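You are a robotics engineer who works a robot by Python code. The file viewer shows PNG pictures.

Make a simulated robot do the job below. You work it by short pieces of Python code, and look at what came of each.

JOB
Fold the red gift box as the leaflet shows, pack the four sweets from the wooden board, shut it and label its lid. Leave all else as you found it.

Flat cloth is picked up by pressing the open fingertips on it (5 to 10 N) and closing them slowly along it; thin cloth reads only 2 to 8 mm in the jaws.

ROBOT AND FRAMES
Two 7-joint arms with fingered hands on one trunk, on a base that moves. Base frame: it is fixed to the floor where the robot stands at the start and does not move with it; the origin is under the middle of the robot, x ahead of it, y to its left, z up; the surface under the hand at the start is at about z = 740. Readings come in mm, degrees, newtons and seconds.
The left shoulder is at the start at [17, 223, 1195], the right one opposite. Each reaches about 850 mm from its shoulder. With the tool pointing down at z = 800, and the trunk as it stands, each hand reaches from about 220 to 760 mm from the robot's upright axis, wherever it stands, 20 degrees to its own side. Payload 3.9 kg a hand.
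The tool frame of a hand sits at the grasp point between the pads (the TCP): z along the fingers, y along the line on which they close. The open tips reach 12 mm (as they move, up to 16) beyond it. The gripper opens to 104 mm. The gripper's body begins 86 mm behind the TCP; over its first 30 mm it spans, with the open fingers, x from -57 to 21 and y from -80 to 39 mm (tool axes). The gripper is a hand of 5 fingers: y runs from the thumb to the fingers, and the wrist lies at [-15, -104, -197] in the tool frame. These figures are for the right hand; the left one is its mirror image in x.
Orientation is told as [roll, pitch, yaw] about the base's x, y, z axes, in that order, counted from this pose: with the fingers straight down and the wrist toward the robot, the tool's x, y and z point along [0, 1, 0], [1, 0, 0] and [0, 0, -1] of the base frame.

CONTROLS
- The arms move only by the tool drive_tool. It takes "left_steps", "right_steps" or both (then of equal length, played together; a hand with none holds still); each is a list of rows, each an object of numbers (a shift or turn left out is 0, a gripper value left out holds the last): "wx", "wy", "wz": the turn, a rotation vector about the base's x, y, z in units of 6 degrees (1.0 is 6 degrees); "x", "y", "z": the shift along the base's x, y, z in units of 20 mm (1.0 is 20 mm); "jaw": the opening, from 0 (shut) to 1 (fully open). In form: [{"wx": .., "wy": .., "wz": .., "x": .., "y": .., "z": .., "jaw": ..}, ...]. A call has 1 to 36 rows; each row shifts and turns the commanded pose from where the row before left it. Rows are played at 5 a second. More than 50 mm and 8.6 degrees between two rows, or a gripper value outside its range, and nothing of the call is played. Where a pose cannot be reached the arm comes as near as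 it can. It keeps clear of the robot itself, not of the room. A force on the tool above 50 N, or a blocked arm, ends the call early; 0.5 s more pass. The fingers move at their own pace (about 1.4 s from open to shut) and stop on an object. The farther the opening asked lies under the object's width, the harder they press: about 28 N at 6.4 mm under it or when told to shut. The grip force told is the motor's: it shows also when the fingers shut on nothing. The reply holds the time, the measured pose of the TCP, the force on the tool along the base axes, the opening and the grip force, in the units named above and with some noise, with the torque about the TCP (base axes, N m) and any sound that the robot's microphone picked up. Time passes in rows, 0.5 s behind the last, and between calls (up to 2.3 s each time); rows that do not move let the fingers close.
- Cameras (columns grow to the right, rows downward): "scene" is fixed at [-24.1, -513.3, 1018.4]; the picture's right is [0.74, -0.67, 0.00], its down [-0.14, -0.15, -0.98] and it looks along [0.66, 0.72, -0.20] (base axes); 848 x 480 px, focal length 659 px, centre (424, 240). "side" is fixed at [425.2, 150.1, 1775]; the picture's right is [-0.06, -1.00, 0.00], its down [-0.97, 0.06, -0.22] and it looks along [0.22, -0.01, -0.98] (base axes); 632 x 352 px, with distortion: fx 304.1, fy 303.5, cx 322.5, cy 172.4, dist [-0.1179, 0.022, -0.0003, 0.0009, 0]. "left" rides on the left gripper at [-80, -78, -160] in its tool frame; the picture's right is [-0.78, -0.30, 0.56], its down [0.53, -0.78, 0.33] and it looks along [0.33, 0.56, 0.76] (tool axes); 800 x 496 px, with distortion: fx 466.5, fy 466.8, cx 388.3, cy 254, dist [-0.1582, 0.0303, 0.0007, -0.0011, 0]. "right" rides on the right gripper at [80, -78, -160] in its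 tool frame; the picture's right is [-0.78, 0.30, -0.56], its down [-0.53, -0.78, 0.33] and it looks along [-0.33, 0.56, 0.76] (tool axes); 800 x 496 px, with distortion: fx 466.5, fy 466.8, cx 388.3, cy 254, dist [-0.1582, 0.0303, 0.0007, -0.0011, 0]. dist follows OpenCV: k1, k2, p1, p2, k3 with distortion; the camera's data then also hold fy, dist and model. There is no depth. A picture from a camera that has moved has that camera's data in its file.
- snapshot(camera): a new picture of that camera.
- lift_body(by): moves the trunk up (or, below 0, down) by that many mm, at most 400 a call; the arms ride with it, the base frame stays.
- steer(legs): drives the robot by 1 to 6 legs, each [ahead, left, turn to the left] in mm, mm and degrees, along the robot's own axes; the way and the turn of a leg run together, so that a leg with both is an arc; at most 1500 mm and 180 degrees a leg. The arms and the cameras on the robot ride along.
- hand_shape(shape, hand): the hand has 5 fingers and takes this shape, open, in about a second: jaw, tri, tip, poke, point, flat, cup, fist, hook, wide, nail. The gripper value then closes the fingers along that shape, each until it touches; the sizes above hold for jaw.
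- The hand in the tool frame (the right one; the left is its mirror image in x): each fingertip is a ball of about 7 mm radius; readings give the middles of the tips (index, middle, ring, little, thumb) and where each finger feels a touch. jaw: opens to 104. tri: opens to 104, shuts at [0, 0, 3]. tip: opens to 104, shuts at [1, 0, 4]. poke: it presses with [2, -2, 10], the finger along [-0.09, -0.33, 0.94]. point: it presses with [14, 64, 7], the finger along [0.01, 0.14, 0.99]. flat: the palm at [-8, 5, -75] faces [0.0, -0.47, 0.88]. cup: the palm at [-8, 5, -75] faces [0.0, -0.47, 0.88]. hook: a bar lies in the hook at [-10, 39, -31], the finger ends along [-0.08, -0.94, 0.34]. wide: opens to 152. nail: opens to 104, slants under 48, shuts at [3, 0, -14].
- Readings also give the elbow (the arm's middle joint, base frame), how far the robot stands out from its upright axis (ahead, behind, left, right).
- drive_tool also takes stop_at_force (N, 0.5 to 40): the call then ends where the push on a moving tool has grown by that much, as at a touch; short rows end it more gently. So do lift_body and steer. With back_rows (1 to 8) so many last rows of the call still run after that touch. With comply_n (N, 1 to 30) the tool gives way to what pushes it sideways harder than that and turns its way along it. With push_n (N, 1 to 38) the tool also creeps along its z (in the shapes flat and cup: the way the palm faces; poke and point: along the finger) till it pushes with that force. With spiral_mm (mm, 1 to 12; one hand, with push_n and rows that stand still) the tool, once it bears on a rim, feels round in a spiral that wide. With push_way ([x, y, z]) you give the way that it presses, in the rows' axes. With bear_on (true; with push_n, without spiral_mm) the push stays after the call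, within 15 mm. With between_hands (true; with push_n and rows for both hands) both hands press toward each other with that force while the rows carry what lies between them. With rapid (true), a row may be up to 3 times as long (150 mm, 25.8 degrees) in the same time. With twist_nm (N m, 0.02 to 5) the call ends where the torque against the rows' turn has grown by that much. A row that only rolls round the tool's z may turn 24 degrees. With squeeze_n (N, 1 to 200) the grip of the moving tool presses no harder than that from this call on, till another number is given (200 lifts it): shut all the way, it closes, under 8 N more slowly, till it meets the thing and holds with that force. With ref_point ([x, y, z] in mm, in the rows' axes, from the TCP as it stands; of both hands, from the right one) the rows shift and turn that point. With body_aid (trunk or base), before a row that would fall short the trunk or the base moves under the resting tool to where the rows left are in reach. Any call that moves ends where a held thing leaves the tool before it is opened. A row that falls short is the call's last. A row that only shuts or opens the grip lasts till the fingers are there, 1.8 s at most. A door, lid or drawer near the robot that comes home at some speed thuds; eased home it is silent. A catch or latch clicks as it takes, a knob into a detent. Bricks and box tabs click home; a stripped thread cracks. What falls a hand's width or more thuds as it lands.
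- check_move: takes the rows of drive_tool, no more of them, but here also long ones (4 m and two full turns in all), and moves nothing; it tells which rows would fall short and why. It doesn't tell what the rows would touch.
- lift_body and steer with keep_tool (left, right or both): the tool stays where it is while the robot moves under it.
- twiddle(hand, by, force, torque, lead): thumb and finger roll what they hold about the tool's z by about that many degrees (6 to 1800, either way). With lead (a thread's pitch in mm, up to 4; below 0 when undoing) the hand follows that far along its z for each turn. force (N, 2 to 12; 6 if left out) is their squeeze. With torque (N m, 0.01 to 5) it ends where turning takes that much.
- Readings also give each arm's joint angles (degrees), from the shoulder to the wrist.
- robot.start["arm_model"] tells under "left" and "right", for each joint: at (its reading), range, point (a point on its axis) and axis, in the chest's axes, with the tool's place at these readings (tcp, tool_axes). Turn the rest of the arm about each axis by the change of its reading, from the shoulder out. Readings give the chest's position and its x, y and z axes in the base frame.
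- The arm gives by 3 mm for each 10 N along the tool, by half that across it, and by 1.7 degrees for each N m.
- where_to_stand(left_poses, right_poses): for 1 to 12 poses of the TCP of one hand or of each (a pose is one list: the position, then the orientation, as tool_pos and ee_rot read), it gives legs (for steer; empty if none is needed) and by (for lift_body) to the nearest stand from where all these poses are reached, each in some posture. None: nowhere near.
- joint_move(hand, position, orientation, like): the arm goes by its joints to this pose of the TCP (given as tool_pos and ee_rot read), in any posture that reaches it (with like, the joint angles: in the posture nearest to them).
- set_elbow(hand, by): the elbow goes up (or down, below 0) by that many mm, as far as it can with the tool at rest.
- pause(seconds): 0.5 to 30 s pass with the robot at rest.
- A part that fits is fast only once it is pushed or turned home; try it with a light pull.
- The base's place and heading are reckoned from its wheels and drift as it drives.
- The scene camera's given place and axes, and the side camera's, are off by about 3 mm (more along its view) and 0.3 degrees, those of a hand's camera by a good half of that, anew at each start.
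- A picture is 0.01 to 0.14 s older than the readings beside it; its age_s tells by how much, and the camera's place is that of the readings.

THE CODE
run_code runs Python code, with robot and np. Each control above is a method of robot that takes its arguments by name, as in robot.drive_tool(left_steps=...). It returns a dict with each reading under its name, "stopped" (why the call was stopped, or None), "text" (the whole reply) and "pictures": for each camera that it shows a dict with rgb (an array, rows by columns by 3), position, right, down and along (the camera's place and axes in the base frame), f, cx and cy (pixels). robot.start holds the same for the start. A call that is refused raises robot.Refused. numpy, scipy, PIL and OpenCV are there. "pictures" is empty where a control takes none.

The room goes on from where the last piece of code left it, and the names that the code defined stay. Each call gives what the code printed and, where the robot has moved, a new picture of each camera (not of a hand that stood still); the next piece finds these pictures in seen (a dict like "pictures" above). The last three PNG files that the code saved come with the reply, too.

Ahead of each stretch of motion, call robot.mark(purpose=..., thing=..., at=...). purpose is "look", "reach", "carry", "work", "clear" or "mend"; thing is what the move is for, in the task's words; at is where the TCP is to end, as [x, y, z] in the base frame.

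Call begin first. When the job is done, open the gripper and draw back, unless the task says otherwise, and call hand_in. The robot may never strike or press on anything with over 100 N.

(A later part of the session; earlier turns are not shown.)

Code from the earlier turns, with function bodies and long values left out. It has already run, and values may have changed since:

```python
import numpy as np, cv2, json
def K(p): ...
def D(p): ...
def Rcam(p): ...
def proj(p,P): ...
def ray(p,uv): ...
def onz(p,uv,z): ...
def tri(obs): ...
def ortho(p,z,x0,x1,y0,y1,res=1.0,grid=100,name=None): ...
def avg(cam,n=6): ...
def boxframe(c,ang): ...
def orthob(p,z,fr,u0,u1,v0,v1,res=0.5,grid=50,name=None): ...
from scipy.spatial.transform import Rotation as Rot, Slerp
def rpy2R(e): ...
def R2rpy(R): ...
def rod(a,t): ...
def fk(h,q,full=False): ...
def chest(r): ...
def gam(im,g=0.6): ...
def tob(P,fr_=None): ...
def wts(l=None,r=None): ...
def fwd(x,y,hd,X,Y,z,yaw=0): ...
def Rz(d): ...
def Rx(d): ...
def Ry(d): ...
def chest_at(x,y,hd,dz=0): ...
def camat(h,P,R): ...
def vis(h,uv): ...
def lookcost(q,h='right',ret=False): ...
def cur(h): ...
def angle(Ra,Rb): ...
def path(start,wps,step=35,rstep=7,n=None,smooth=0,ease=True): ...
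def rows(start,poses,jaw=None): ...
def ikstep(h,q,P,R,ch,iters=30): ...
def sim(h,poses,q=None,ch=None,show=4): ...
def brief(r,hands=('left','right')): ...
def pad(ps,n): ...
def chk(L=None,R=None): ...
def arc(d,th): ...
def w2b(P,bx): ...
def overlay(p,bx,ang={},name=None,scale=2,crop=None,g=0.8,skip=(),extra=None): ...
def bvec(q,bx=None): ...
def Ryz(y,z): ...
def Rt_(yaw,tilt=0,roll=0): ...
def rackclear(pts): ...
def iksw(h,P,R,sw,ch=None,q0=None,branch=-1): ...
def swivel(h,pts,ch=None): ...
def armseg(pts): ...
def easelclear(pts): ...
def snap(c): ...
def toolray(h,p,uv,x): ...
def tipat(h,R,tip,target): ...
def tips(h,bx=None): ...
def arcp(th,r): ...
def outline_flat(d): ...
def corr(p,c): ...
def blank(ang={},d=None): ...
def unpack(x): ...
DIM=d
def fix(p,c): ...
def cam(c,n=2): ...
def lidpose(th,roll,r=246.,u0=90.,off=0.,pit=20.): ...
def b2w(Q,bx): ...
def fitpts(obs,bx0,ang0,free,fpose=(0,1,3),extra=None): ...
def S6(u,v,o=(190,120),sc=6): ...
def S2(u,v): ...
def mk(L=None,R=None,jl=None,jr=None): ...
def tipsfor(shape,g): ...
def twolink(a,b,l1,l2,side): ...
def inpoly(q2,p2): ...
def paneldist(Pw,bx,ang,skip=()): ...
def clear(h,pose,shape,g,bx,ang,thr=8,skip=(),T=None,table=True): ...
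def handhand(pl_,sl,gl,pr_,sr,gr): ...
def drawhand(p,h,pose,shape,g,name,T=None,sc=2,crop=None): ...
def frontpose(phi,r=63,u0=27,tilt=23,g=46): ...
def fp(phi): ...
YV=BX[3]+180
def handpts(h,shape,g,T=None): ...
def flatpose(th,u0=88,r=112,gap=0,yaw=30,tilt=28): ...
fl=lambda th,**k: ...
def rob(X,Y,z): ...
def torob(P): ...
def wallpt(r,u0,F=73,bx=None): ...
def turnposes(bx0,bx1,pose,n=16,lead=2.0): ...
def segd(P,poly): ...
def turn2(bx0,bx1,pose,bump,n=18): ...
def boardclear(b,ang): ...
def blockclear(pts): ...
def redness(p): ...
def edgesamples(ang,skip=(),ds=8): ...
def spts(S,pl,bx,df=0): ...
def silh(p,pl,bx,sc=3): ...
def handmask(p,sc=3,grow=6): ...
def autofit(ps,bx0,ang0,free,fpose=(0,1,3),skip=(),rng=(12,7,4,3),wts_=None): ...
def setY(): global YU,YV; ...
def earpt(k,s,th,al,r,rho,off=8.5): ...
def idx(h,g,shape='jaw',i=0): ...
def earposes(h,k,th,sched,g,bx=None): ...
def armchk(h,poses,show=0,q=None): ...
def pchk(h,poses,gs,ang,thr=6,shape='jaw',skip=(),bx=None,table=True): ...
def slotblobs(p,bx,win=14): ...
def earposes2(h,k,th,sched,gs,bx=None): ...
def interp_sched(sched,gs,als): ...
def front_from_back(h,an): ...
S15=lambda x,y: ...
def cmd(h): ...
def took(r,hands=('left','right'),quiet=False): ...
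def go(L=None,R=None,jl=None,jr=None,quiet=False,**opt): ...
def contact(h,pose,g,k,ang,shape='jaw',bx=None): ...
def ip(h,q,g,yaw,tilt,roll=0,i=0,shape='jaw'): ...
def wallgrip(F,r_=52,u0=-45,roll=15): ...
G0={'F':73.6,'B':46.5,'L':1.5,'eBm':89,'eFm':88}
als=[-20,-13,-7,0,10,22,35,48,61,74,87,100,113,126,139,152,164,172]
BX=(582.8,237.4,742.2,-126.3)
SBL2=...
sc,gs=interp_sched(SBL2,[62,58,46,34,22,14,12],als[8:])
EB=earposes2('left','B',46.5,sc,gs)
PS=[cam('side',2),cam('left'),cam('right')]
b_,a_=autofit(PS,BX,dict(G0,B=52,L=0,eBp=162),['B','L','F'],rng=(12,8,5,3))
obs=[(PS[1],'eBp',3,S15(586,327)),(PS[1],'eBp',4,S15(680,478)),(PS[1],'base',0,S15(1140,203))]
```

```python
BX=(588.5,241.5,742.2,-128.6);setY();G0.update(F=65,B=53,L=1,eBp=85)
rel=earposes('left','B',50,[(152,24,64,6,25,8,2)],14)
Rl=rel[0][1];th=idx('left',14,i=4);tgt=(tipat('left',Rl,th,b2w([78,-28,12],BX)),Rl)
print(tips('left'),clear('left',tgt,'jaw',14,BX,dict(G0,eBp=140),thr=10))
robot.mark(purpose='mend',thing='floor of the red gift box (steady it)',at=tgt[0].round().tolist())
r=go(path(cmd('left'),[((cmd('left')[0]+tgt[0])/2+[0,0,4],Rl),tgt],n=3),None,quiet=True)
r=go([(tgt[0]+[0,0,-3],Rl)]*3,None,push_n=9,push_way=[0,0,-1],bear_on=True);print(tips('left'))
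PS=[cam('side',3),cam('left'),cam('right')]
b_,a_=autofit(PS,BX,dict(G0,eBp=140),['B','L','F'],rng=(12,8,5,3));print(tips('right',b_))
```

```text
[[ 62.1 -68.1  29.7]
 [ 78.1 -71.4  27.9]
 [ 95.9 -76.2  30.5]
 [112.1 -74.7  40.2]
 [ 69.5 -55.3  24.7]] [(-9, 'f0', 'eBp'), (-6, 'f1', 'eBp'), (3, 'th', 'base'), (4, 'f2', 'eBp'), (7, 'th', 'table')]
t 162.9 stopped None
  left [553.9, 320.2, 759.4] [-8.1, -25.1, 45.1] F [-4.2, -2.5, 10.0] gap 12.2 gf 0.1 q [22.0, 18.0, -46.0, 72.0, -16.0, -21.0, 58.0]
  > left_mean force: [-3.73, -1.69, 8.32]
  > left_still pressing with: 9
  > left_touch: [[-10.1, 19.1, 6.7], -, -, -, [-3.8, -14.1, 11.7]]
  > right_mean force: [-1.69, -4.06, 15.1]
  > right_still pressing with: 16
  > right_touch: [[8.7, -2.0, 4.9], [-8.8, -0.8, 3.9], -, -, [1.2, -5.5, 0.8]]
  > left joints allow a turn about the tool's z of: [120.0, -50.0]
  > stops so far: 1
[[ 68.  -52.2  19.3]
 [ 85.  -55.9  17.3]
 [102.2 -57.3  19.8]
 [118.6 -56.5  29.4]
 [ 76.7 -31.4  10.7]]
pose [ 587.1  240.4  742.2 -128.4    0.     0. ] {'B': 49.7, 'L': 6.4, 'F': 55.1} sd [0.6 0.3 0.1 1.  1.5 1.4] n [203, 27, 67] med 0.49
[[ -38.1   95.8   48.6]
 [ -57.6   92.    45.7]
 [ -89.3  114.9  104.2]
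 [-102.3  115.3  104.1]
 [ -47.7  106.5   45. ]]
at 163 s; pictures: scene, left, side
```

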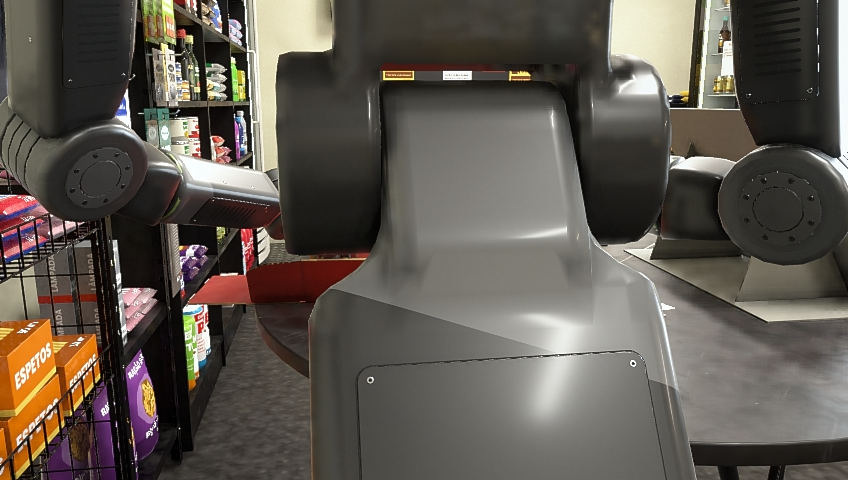

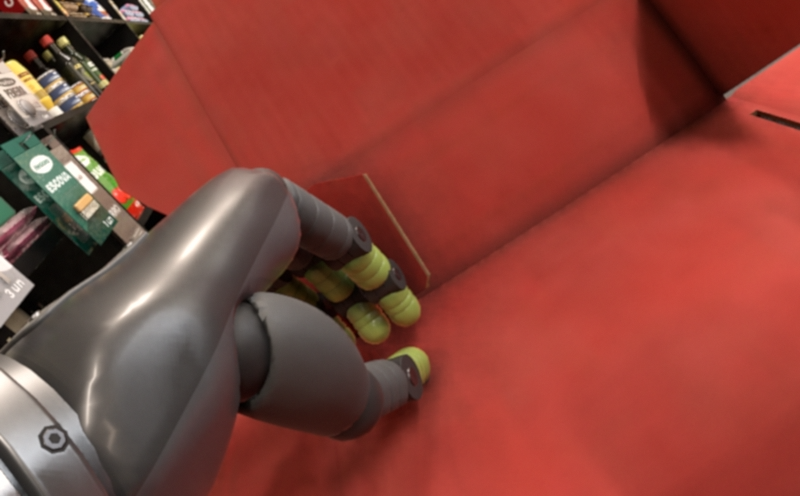

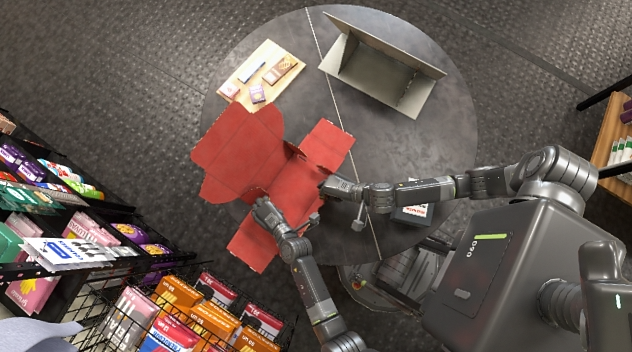

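```python
BX=(588.0,241.0,742.2,-128.4);setY()
def about(pose,pt,axis,deg,frac=1.0):
    Rr=Rot.from_rotvec(np.radians(deg)*np.asarray(axis)).as_matrix();R2=Rot.from_rotvec(np.radians(deg*frac)*np.asarray(axis)).as_matrix()
    return (pt+Rr@(pose[0]-pt),R2@pose[1])
P,R=cur('right');hp=b2w([0,DIM['b'],0],BX);ax=bvec([1,0,0])
Ra=[about((P,R),hp,ax,d,0.4) for d in (3,9,15,20,22)]
print([w2b(p[0],BX).round(1).tolist() for p in Ra],R2rpy(Ra[-1][1]),[handhand(cur('left'),'jaw',12,p,'tri',2)[0] for p in Ra]);armchk('right',Ra)
if min(handhand(cur('left'),'jaw',12,p,'tri',2)[0] for p in Ra)>15:
    robot.mark(purpose='mend',thing='front wall of the red gift box',at=Ra[-1][0].round().tolist())
    r=go(None,Ra)
    r=go(None,[cmd('right')]*4,push_n=18,push_way=[0,0,-1],bear_on=True);print(tips('right'))
    PS=[cam('side',3),cam('left'),cam('right')]
    b_,a_=autofit(PS,BX,dict(G0,eBp=150,F=87),['B','L','F'],rng=(12,8,5,3));print(tips('right',b_))
    overlay(PS[2],b_,a_,'b.png',scale=1.5);
```

```text
[[-47.8, 95.1, 50.5], [-47.8, 89.7, 52.0], [-47.8, 84.2, 52.8], [-47.8, 79.6, 53.1], [-47.8, 77.8, 53.1]] [14.86915649 -6.10747262 53.93250409] [61, 63, 62, 61, 61]
right err 0.1 rack 602 easel 298 block 116 qend [  5.  12. -37. 102.  -7. -57.  50.] elbow [  48. -283.  945.]
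t 164.4 stopped None
  right [575.4, 149.9, 798.5] [14.8, -5.5, 53.8] F [-2.8, -0.2, 10.8] gap 0.1 gf 28.0 q [4.0, 12.0, -36.0, 103.0, -7.0, -58.0, 49.0]
  > left_still pressing with: 9
  > left_touch: [[-10.3, 17.9, 8.6], -, -, -, [-2.6, -15.4, 12.5]]
  > right_touch: [[8.0, -0.8, 4.4], [-8.7, -2.4, 2.5], -, -, [-1.1, -4.6, 2.2]]
  > right joints allow a turn about the tool's z of: [40.0, -60.0]
  > stops so far: 1
t 165.8 stopped None
  right [577.3, 149.5, 798.1] [15.0, -5.7, 53.7] F [-1.5, -2.0, 18.4] gap 0.1 gf 27.6 q [4.0, 12.0, -36.0, 103.0, -7.0, -58.0, 49.0]
  > left_mean force: [-0.03, 1.47, 9.58]
  > left_still pressing with: 9
  > left_touch: [[-8.7, 15.8, 9.6], -, -, -, [-2.9, -16.9, 12.0]]
  > right_mean force: [-2.22, -1.57, 15.88]
  > right_still pressing with: 18
  > right_touch: [[9.2, -0.8, 4.1], [-8.4, -2.0, 2.0], -, -, [1.2, -3.4, 1.3]]
  > right joints allow a turn about the tool's z of: [40.0, -60.0]
  > stops so far: 1
[[ -39.3   75.6   54.7]
 [ -56.    75.4   51.2]
 [ -89.6   87.8  112.6]
 [-102.6   88.3  112.6]
 [ -46.5   87.4   52.6]]
pose [ 588.8  242.7  742.2 -128.4    0.     0. ] {'B': 51.2, 'L': 6.0, 'F': 84.9} sd [0.6 0.4 0.2 1.1 1.7 2. ] n [208, 18, 41] med 0.46
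[[ -39.8   77.5   54.7]
 [ -56.5   77.2   51.2]
 [ -90.1   89.7  112.6]
 [-103.    90.1  112.6]
 [ -46.9   89.3   52.6]]
at 166 s; pictures: scene, right, side, b.png
```

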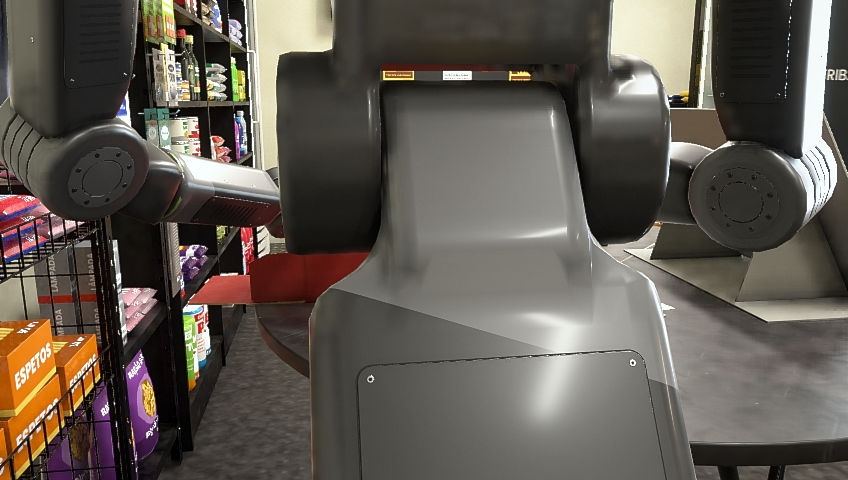

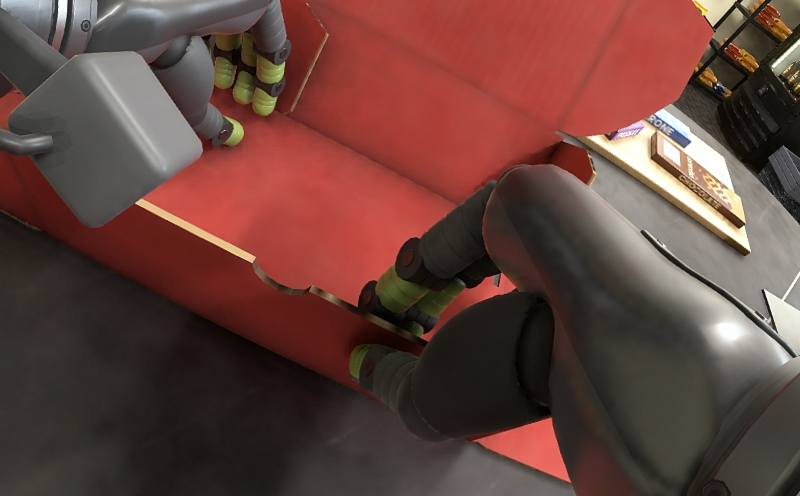

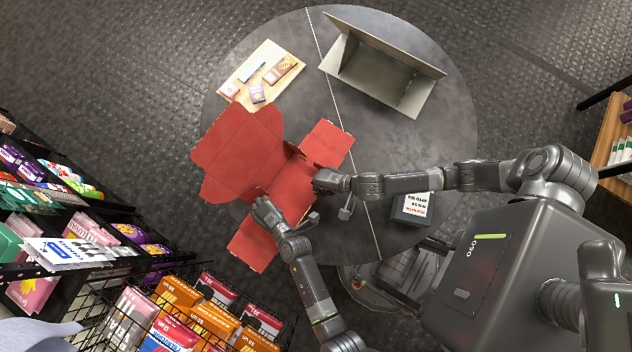

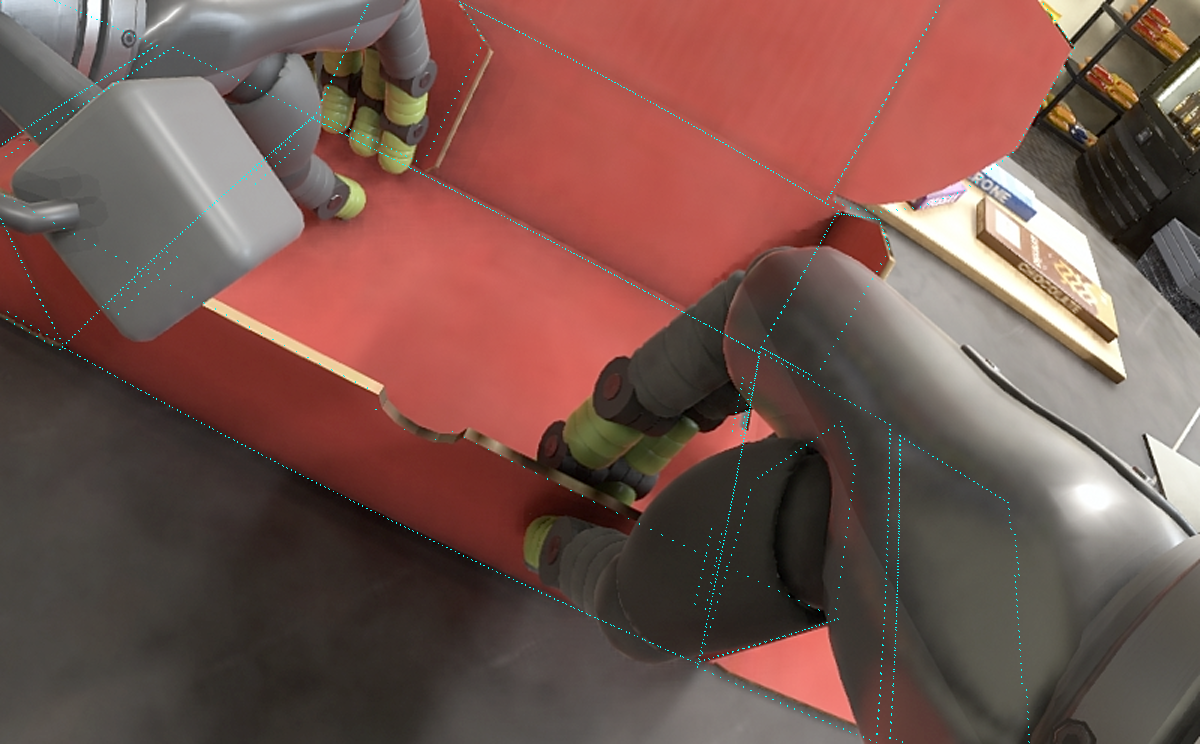

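```python
BX=(588.7,242.3,742.2,-128.4);setY()
P,R=cmd('right');Ra=[(P+bvec([0,-6.5*f,0]),R) for f in (0.4,0.8,1,1,1)]
r=go(None,Ra,push_n=23,push_way=[0,0,-1],bear_on=True);print(tips('right'))
G0.update(F=90,B=55,L=2,eBp=85)
SFL=[(-22,44,62,8,12,14,0),(0,44,62,8,12,14,0),(20,44,61,8,12,14,0),(45,44,59,7,10,14,0),(70,46,57,6,8,14,0),(90,48,55,5,6,15,0),(115,50,54,4,3,17,0),(140,52,54,3,2,19,0),(160,53,54,2,0,20,0),(176,54,54,2,0,20,0)]
GFL=[62,62,62,62,62,62,58,46,30,16]
als=[-22,-8,5,18,31,44,57,70,83,96,110,124,138,151,162,171,176]
sc,gs=interp_sched(SFL,GFL,als);EF=earposes2('left','F',90,sc,gs)
for s_,g_,p in zip(sc,gs,EF):
    an=dict(G0,eFp=max(s_[0],0));print(round(s_[0]),w2b(p[0],BX).round(),contact('left',p,g_,'eFp',an),clear('left',p,'jaw',g_,BX,an,thr=10,skip=('eFp',))[:3],handhand(p,'jaw',g_,cur('right'),'tri',2))
Pl,Rl=cur('left');st=EF[0]
wp=[(Pl+bvec([0,14,22]),Rl),(Pl+bvec([10,32,62]),Rl),(b2w([140,70,112],BX),Rt_(YV-8,16,-12)),(st[0]+bvec([-6,-4,76]),st[1]),(st[0]+bvec([0,6,35]),st[1]),st]
La=path(cmd('left'),wp,step=30,smooth=1);gl=[14,14,14,25,38,50]+[62]*(len(La)-6)
pchk('left',La,gl,G0,thr=8,skip=('eBp',));print([handhand(p,'jaw',g_,cur('right'),'tri',2)[0] for p,g_ in zip(La,gl)]);armchk('left',La+EF,5);chk(La+EF,None)
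```

```text
t 167.7 stopped None
  right [581.6, 154.5, 796.4] [15.3, -5.9, 53.7] F [-2.0, -3.5, 23.0] gap 0.1 gf 28.0 q [5.0, 12.0, -36.0, 102.0, -6.0, -57.0, 49.0]
  > left_mean force: [-0.24, 1.09, 5.5]
  > left_still pressing with: 9
  > left_touch: [[-7.8, 19.7, 4.6], -, -, -, [-3.8, -7.7, 10.2]]
  > right_mean force: [-2.2, -4.04, 23.14]
  > right_still pressing with: 23
  > right_touch: [[9.1, -1.6, 4.3], [-8.3, -1.9, 2.1], -, -, [0.7, -4.6, 2.7]]
  > right joints allow a turn about the tool's z of: [40.0, -60.0]
  > stops so far: 1
[[ -39.9   70.5   53. ]
 [ -57.    69.6   49.6]
 [ -90.4   82.9  110.6]
 [-103.4   83.3  110.5]
 [ -48.3   81.1   51.3]]
-22 [186. 146.  38.] (12.5, 'f1', 60, 74, -22) [] (159, 'cam', 'cam')
-8 [192. 132.  38.] (-0.4, 'f1', 60, 80, -8) [] (158, 'cam', 'cam')
5 [194. 118.  38.] (-5.9, 'f0', 64, 65, -4) [] (155, 'cam', 'cam')
18 [192. 105.  38.] (-5.0, 'f0', 64, 66, -5) [] (150, 'cam', 'cam')
31 [187.  92.  39.] (-4.1, 'f0', 64, 65, -5) [] (140, 'cam', 'cam')
44 [179.  81.  39.] (-3.1, 'f0', 64, 65, -6) [] (128, 'cam', 'cam')
57 [169.  72.  41.] (-1.8, 'f0', 65, 65, -8) [] (115, 'cam', 'cam')
70 [158.  65.  43.] (-0.4, 'f0', 66, 64, -9) [] (102, 'cam', 'cam')
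83 [145.  62.  45.] (0.2, 'f0', 47, 56, -8) [] (89, 'cam', 'cam')
96 [132.  61.  47.] (0.2, 'f0', 48, 55, -9) [] (78, 'cam', 'cam')
110 [118.  61.  49.] (0.2, 'f0', 50, 54, -9) [] (67, 'cam', 'cam')
124 [105.  63.  51.] (0.2, 'f0', 51, 54, -8) [(10, 'th', 'F')] (57, 'cam', 'cam')
138 [94. 67. 52.] (0.2, 'f0', 52, 54, -8) [] (47, 'cam', 'cam')
151 [84. 71. 53.] (0.2, 'f0', 53, 54, -8) [(9, 'th', 'F')] (40, 'cam', 'cam')
162 [78. 75. 54.] (0.2, 'f0', 53, 54, -8) [(9, 'th', 'F')] (35, 'cam', 'cam')
171 [75. 79. 55.] (0.2, 'f0', 54, 54, -9) [(9, 'f0', 'F'), (9, 'f1', 'F'), (9, 'th', 'F')] (31, 'cam', 'cam')
176 [74. 82. 55.] (0.2, 'f0', 54, 54, -9) [(4, 'f0', 'F'), (4, 'f1', 'F'), (6, 'f2', 'F')] (29, 'cam', 'cam')
  left 5 [129.  54. 104.] [(7, 'th', 'eFp')]
[60, 42, 30, 35, 51, 73, 96, 117, 138, 152, 157, 158, 159]
left 0 [ 21.  19. -46.  75. -15. -22.  58.] err 0 0 elbow [124. 108. 977.]
left 5 [ 19.  43. -50. 106.   8. -37.  56.] err 0 0 elbow [   9.  148. 1034.]
left 10 [  6.  58. -48. 114.   9. -29.  61.] err 0 0 elbow [ -73.  129. 1083.]
left 15 [ 12.  53. -52. 102.  11. -22.  58.] err 0 0 elbow [ -47.  137. 1064.]
left 20 [ 25.  45. -59.  96.  20. -32.  54.] err 0 0 elbow [  11.  167. 1050.]
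left 25 [ 27.  38. -60.  97.  23. -42.  58.] err 0 0 elbow [  49.  167. 1033.]
left 29 [ 26.  37. -59. 100.  22. -46.  60.] err 0 0 elbow [  54.  161. 1026.]
left err 0.1 rack 130 easel 629 block 328 qend [ 26.  37. -59. 100.  22. -46.  60.] elbow [ 134.  403. 1026.]
check: every row is in reach
left fingertips at the last pose, as now bent (base frame): [[492.0, 229.0, 795.0], [481.0, 240.0, 789.0], [467.0, 251.0, 787.0], [456.0, 264.0, 794.0], [471.0, 213.0, 794.0]]
at 169 s; pictures: scene, right, left, side
```

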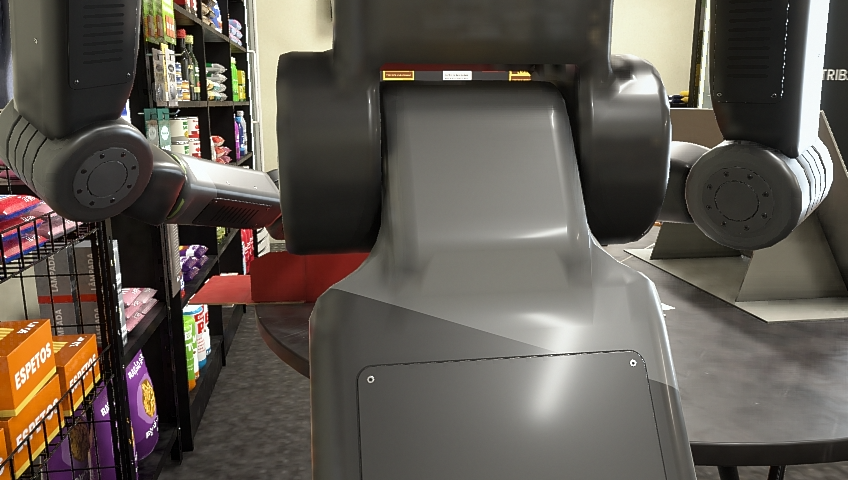

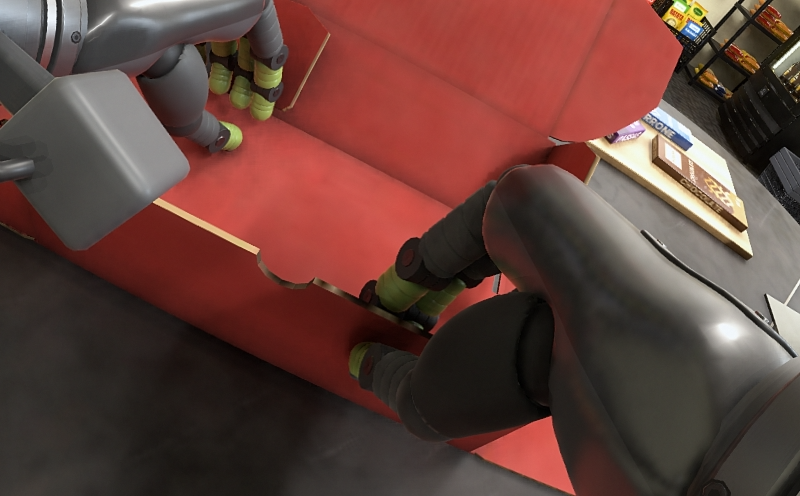

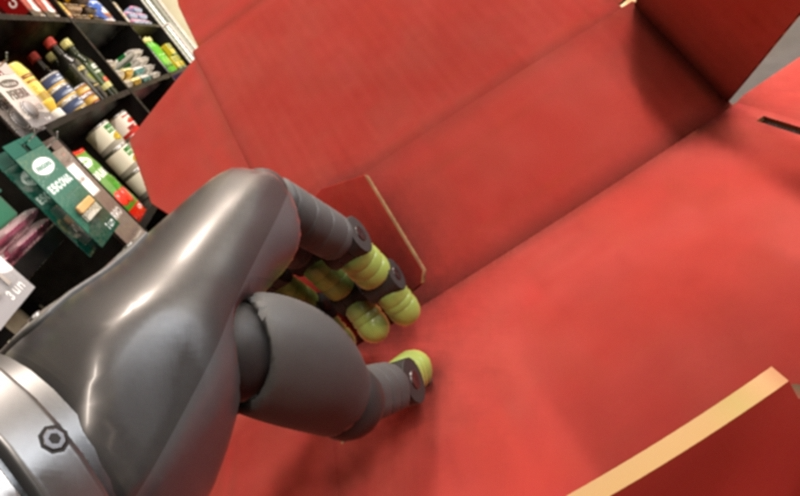

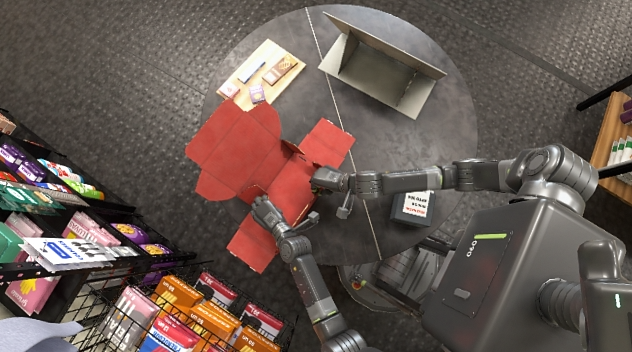

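```python
wp=[(Pl+bvec([6,16,20]),Rl),(Pl+bvec([24,38,60]),Rl),(b2w([145,70,114],BX),Rt_(YV-8,16,-12)),(st[0]+bvec([-6,-4,78]),st[1]),(st[0]+bvec([0,6,35]),st[1]),st]
La=path(cmd('left'),wp,step=30,smooth=1);gl=[14,14,14,25,38,50]+[62]*(len(La)-6)
hh=[handhand(p,'jaw',g_,cur('right'),'tri',2)[0] for p,g_ in zip(La,gl)];print(hh)
robot.mark(purpose='reach',thing='front left ear of the red gift box',at=st[0].round().tolist())
r=go(La,None,jl=[None]*3+[(g_+1)/104 for g_ in gl[3:]])
PS=[cam('side',3),cam('left'),cam('right')]
b_,a_=autofit(PS,BX,dict(G0,B=47),['B','L','F','eBp'],rng=(20,12,8,5,3));print(tips('right',b_))
overlay(PS[1],b_,a_,'a.png',scale=1.5);
```

```text
[63, 48, 40, 45, 60, 80, 101, 122, 141, 153, 157, 158, 159]
t 172.7 stopped None
  left [348.5, 242.6, 779.6] [-14.1, -11.7, 43.7] F [0.2, 0.0, -0.7] gap 62.5 gf 0.0 q [4.0, 54.0, -47.0, 107.0, 7.0, -24.0, 59.0]
  > right_still pressing with: 23
  > right_touch: [[9.2, -0.6, 3.5], [-7.3, -2.3, 1.5], -, -, [1.2, -4.5, 2.3]]
  > left joints allow a turn about the tool's z of: [300.0, -130.0]
  > stops so far: 1
pose [ 588.4  239.3  742.2 -128.2    0.     0. ] {'B': 46.9, 'L': -27.8, 'F': 84.0, 'eBp': 82.9} sd [0.3 0.2 0.1 1.1 1.2 0.6 0.4] n [292, 114, 75] med 0.48
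[[ -37.9   68.    52.8]
 [ -55.1   67.1   49.4]
 [ -88.3   80.5  110.5]
 [-101.3   81.   110.4]
 [ -45.4   79.5   51.4]]
at 173 s; pictures: scene, left, side, a.png
```

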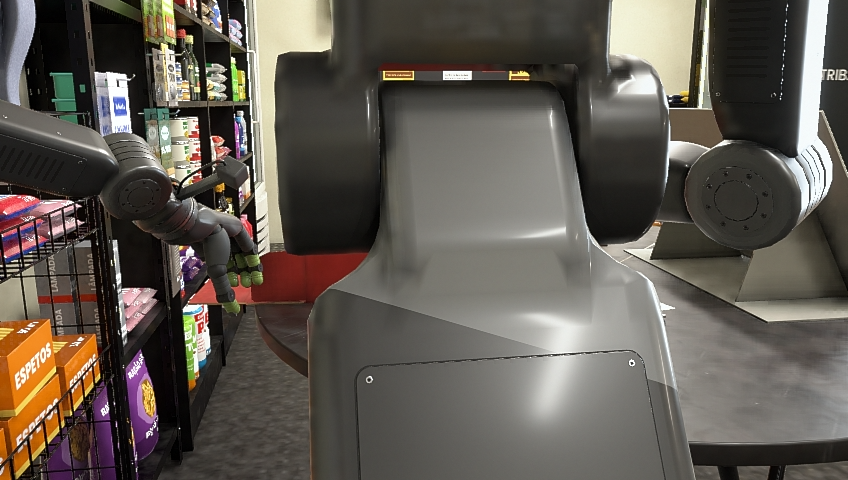

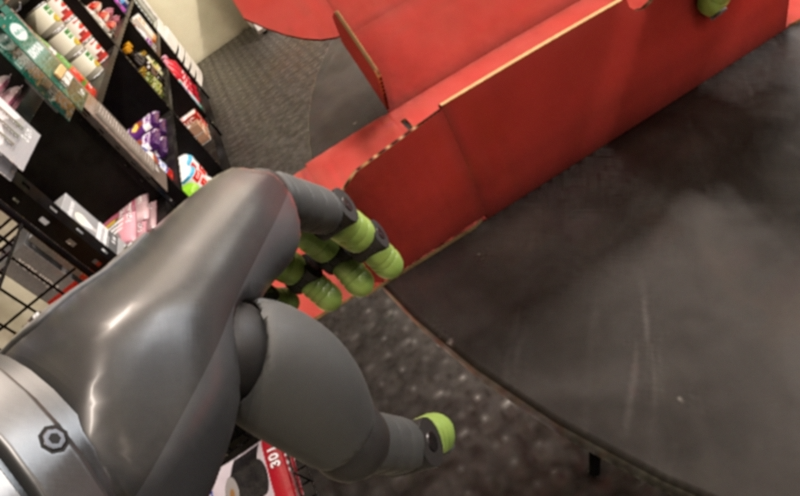

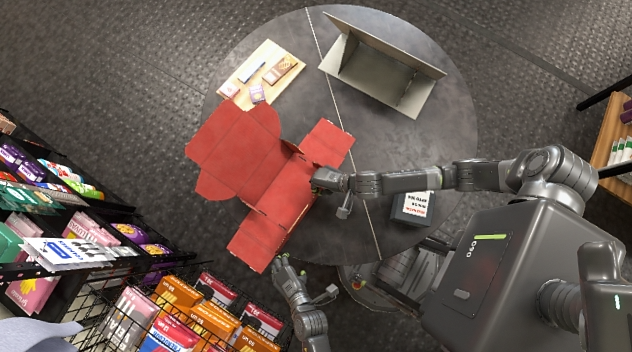

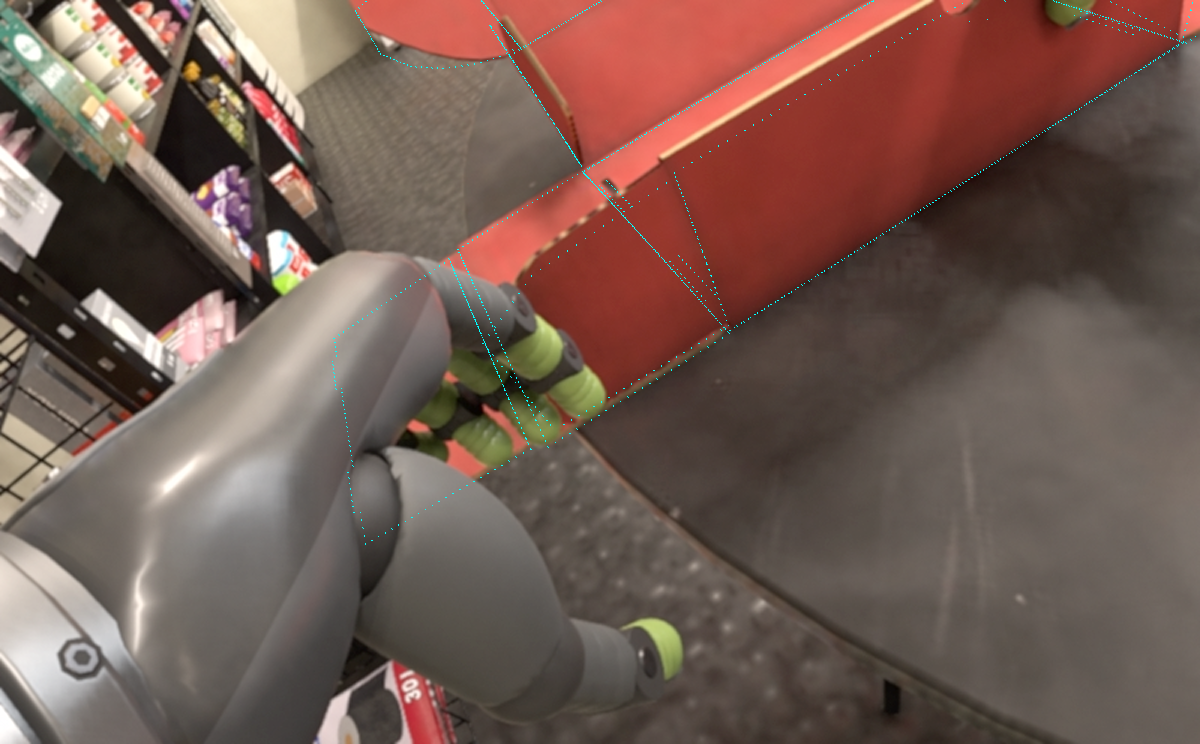

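```python
for B_,L_ in ((25,0),(35,0),(45,0)):
    b_,a_=autofit(PS,BX,dict(G0,B=B_,L=L_,F=92,eBp=84),['B','L','eBp'],rng=(12,8,5,3))
b_,a_=autofit(PS,BX,dict(G0,B=35,L=0,F=92,eBp=84),['B','L','eBp'],rng=(12,8,5,3))
overlay(PS[2],b_,a_,'b.png',scale=1.5);overlay(PS[0],b_,a_,'a.png',scale=5,crop=(170,80,400,300));
```

```text
pose [ 588.4  239.3  742.2 -128.2    0.     0. ] {'B': 46.2, 'L': -27.6, 'eBp': 82.9} sd [0.3 0.2 0.1 1.4 1.2 0.4] n [252, 112, 74] med 0.5
pose [ 588.7  239.2  742.2 -128.2    0.     0. ] {'B': 42.8, 'L': 0.3, 'eBp': 82.7} sd [0.3 0.2 0.1 0.6 1.  0.4] n [254, 114, 88] med 0.49
pose [ 588.7  239.2  742.2 -128.2    0.     0. ] {'B': 42.8, 'L': 0.4, 'eBp': 82.8} sd [0.3 0.2 0.1 0.6 1.  0.4] n [254, 114, 88] med 0.49
pose [ 588.7  239.2  742.2 -128.2    0.     0. ] {'B': 42.8, 'L': 0.3, 'eBp': 82.7} sd [0.3 0.2 0.1 0.6 1.  0.4] n [254, 114, 88] med 0.49
at 173 s; pictures: b.png, a.png
```

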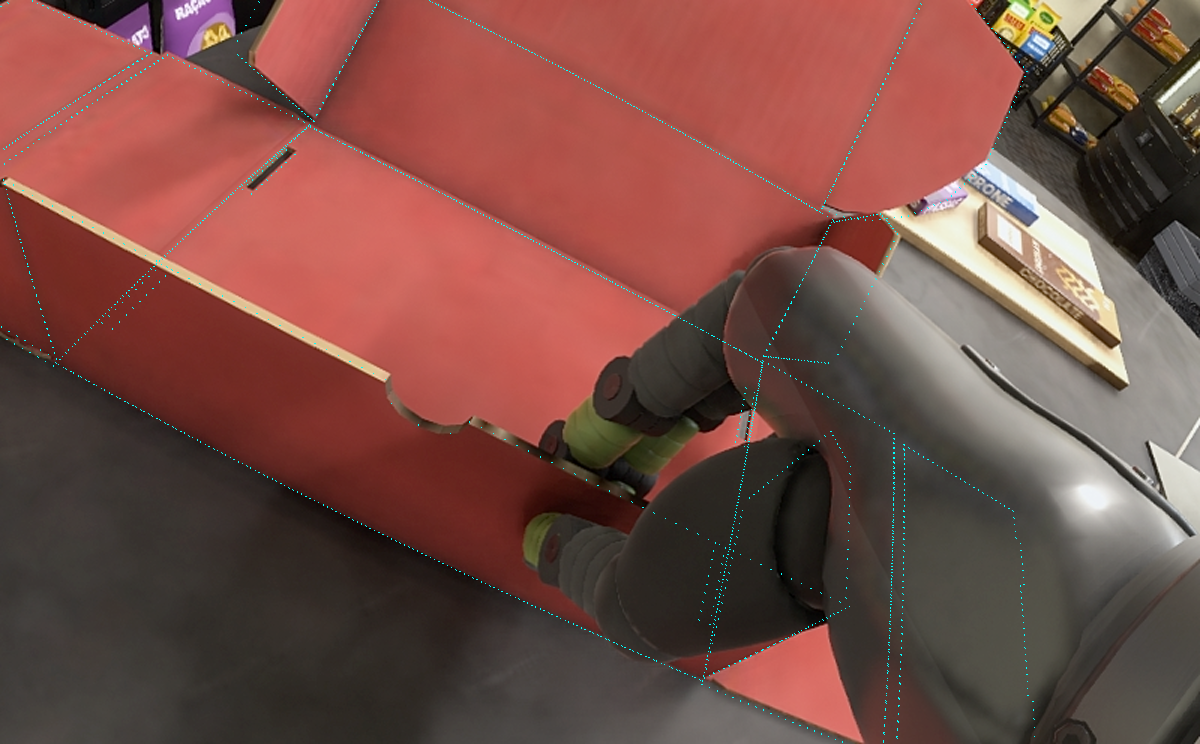

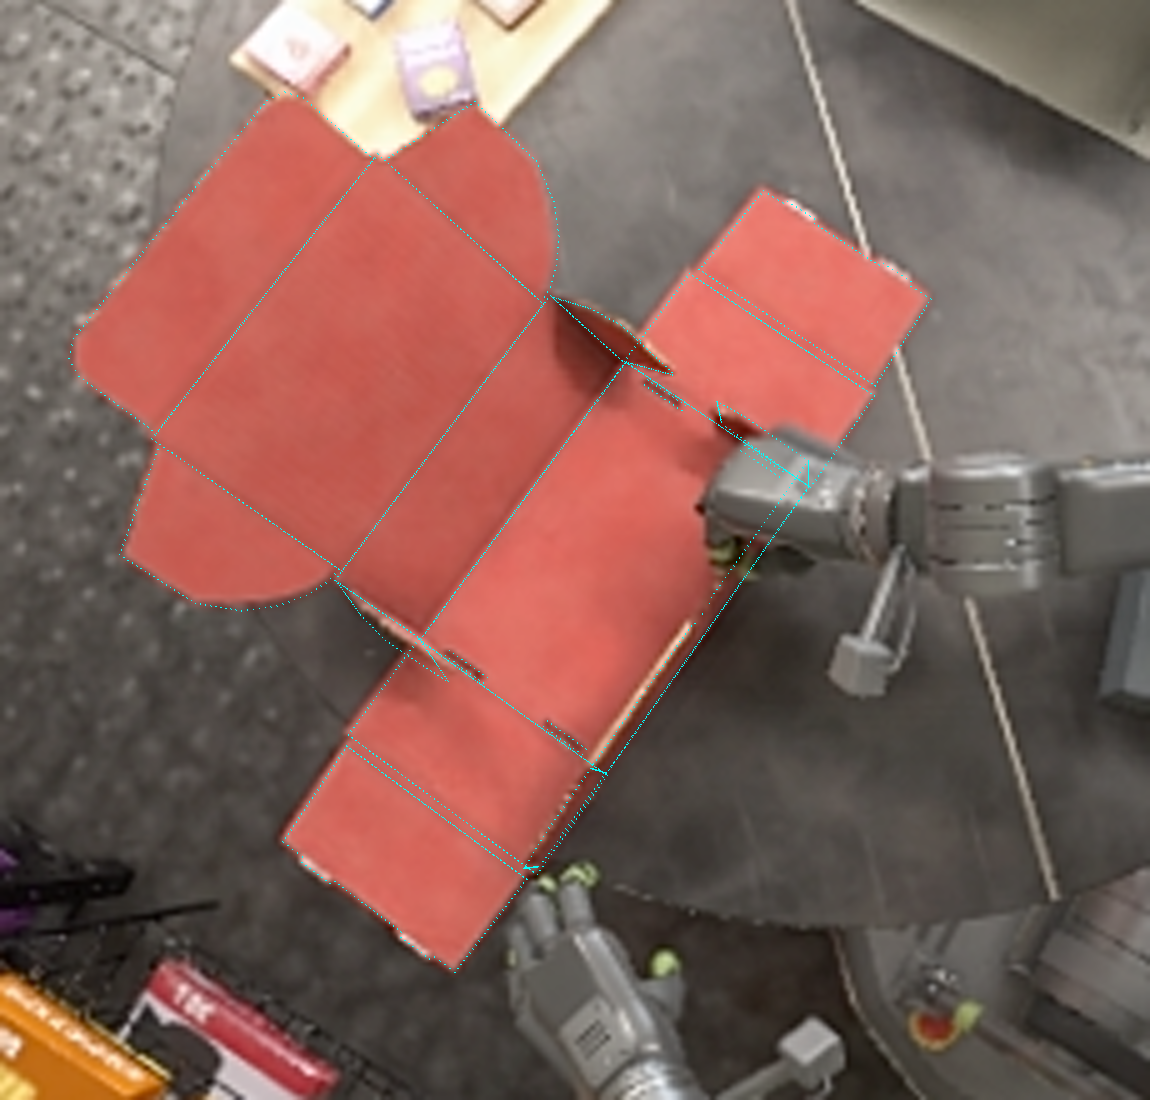

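```python
BX=(588.7,239.6,742.2,-128.2);setY();G0.update(F=90,B=43,L=0,eBp=83)
P,R=cmd('right');robot.mark(purpose='work',thing='front left ear of the red gift box',at=EF[-1][0].round().tolist())
r=go(None,[(P+bvec([0,3.8*f,0]),R) for f in (0.5,1,1)],push_n=23,push_way=[0,0,-1],bear_on=True);print(tips('right'))
EF=earposes2('left','F',90,sc,gs)
r=go(EF[1:7],None);print(r['right_wrist_force'],r.get('left_touch'))
PS=[cam('side',3),cam('left'),cam('right')]
b_,a_=autofit(PS,BX,dict(G0,eFp=55),['B','eFp'],rng=(12,8,5,3));print(tips('right',b_))
overlay(PS[1],b_,a_,'a.png',scale=1.5);
```

```text
t 173.5 stopped None
  right [580.8, 153.9, 795.9] [15.2, -6.1, 53.7] F [0.6, -0.9, 22.0] gap 0.1 gf 28.0 q [5.0, 12.0, -36.0, 102.0, -6.0, -57.0, 49.0]
  > right_still pressing with: 23
  > right_touch: [[8.7, -1.3, 4.2], [-8.2, -0.9, 2.1], -, -, [1.2, -4.0, 2.1]]
  > right joints allow a turn about the tool's z of: [40.0, -60.0]
  > stops so far: 1
[[ -37.7   69.5   52.5]
 [ -54.9   68.7   49.1]
 [ -88.1   82.2  110.2]
 [-101.1   82.7  110.1]
 [ -45.8   80.1   51.3]]
t 175.2 stopped None
  left [412.1, 287.7, 783.1] [-14.1, -9.0, 45.0] F [-1.3, -0.3, 0.1] gap 62.5 gf 0.0 q [22.0, 47.0, -57.0, 98.0, 19.0, -30.0, 54.0]
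  > left_touch: [[-10.0, 45.0, 5.0], -, -, -, -]
  > right_still pressing with: 23
  > right_touch: [[8.5, 0.2, 4.5], [-7.4, -1.2, 1.5], -, -, [1.6, -3.6, 2.1]]
  > left joints allow a turn about the tool's z of: [20.0, -140.0]
  > stops so far: 1
[2.0, -0.3, 21.1] [[-10.0, 45.0, 5.0], None, None, None, None]
pose [ 589.4  240.1  742.2 -128.3    0.     0. ] {'B': 43.1, 'eFp': 55.0} sd [ 0.4  0.3  0.1  0.2 33.3] n [245, 80, 85] med 0.58
[[ -37.6   70.3   52.5]
 [ -54.8   69.4   49.1]
 [ -88.1   83.   110.2]
 [-101.1   83.5  110.1]
 [ -45.8   80.9   51.3]]
at 175 s; pictures: scene, left, side, a.png
```

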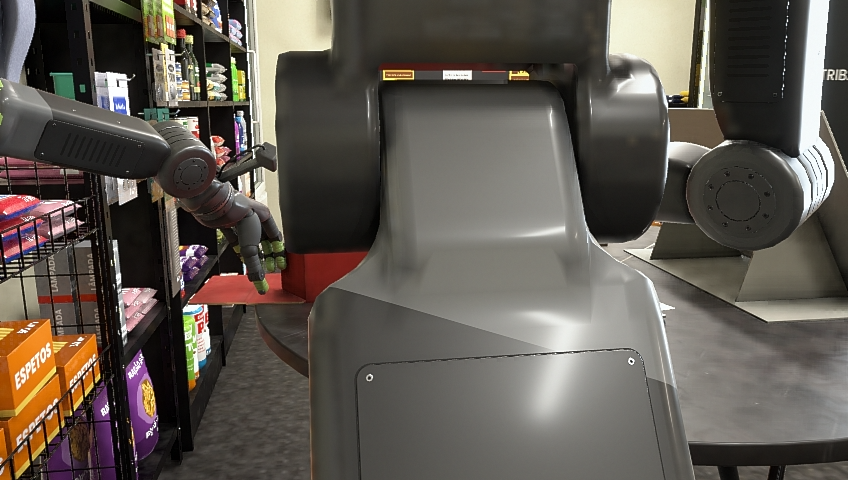

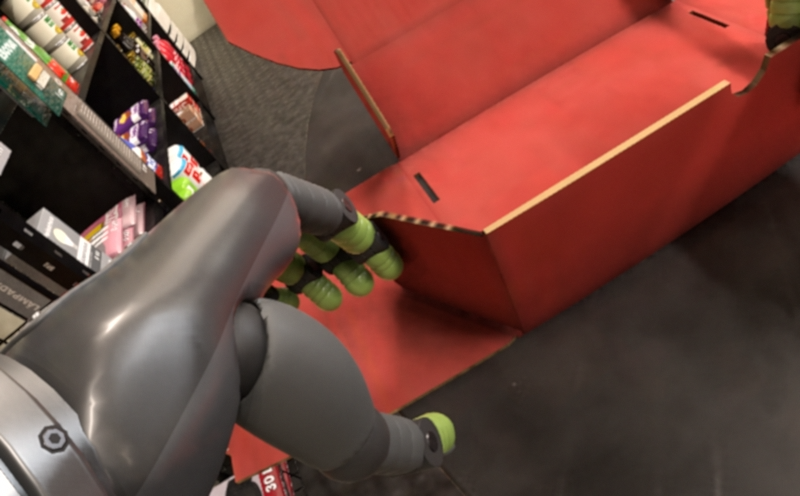

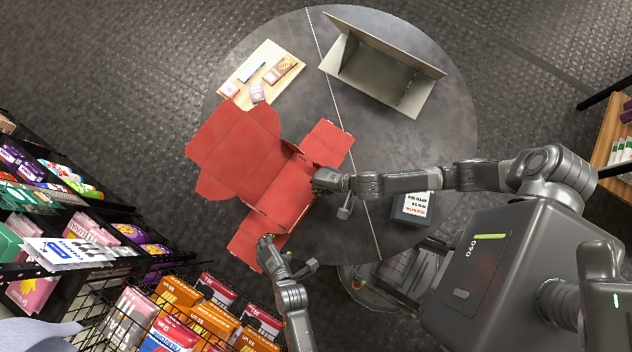

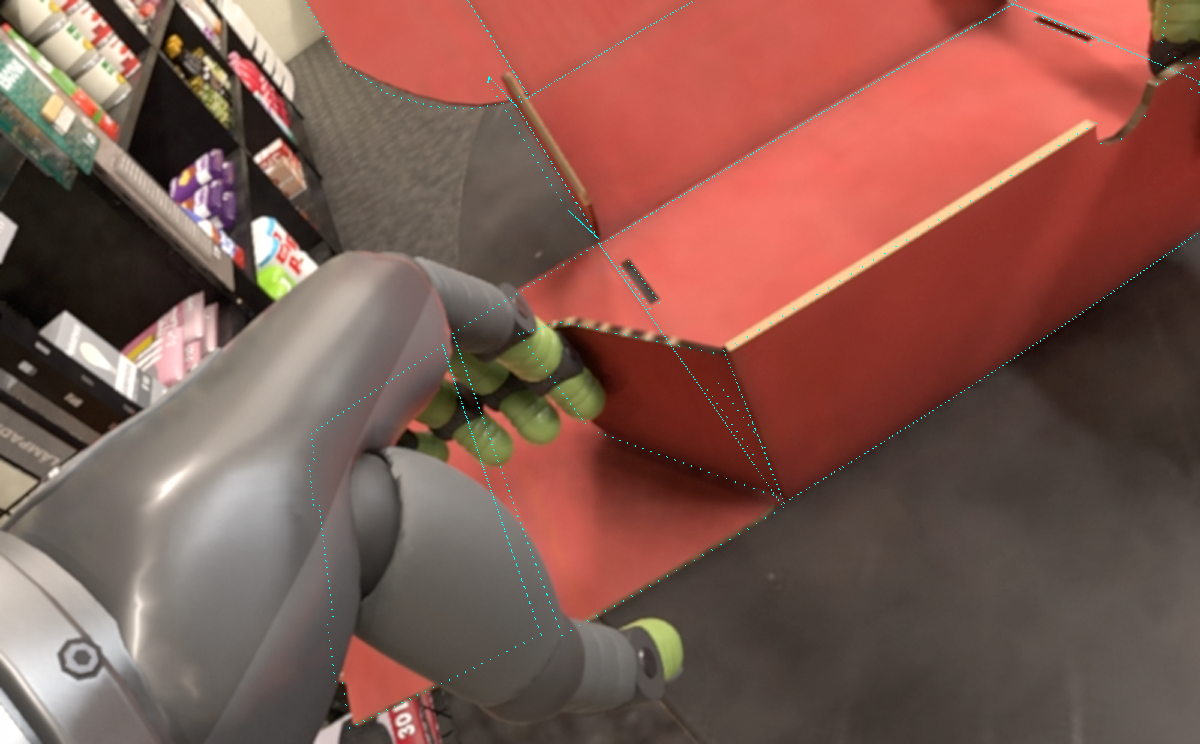

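```python
BX=(589.3,240.0,742.2,-128.3);setY()
GFL=[62,62,62,62,62,62,60,56,52,50];als=[70,83,96,110,124,138,151,162,170,174]
sc,gs=interp_sched(SFL,GFL,als);EF=earposes2('left','F',90,sc,gs)
hh=[handhand(p,'jaw',g_,cur('right'),'tri',2)[0] for p,g_ in zip(EF,gs)];print(hh)
if min(hh)>20:
    r=go(EF,None,jl=[(g_+1)/104 for g_ in gs]);print(r['right_wrist_force'],tips('left'))
    PS=[cam('side',3),cam('left'),cam('right')]
    b_,a_=autofit(PS,BX,dict(G0,eFp=172),['B'],rng=(12,8,5,3));print(tips('right',b_))
    overlay(PS[1],b_,a_,'a.png',scale=1.5);
```

```text
[99, 86, 75, 64, 54, 44, 36, 31, 28, 27]
t 177.8 stopped None
  left [471.5, 210.8, 797.4] [-19.9, -0.1, 49.9] F [-1.1, 1.9, -1.0] gap 52.0 gf 0.0 q [22.0, 37.0, -58.0, 104.0, 19.0, -48.0, 62.0]
  > left_touch: [[-6.8, 29.4, 3.5], -, -, -, -]
  > right_still pressing with: 23
  > right_touch: [[9.0, -0.8, 3.4], [-7.7, -0.9, 1.9], -, -, [0.7, -4.0, 1.4]]
  > left joints allow a turn about the tool's z of: [40.0, -100.0]
  > stops so far: 1
[-0.2, -2.3, 22.0] [[ 65.8  61.7  53.3]
 [ 82.2  62.7  47.9]
 [ 99.8  63.1  46.1]
 [117.4  57.6  50.8]
 [ 74.2 130.   52.1]]
pose [ 589.1  239.9  742.2 -127.9    0.     0. ] {'B': 42.8} sd [0.6 0.4 0.1 0.2] n [238, 53, 73] med 0.71
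[[-35.7  70.9  53.8]
 [-52.9  70.2  50.4]
 [-86.1  83.9 111.5]
 [-99.1  84.4 111.4]
 [-43.8  81.5  52.6]]
at 178 s; pictures: scene, left, side, a.png
```

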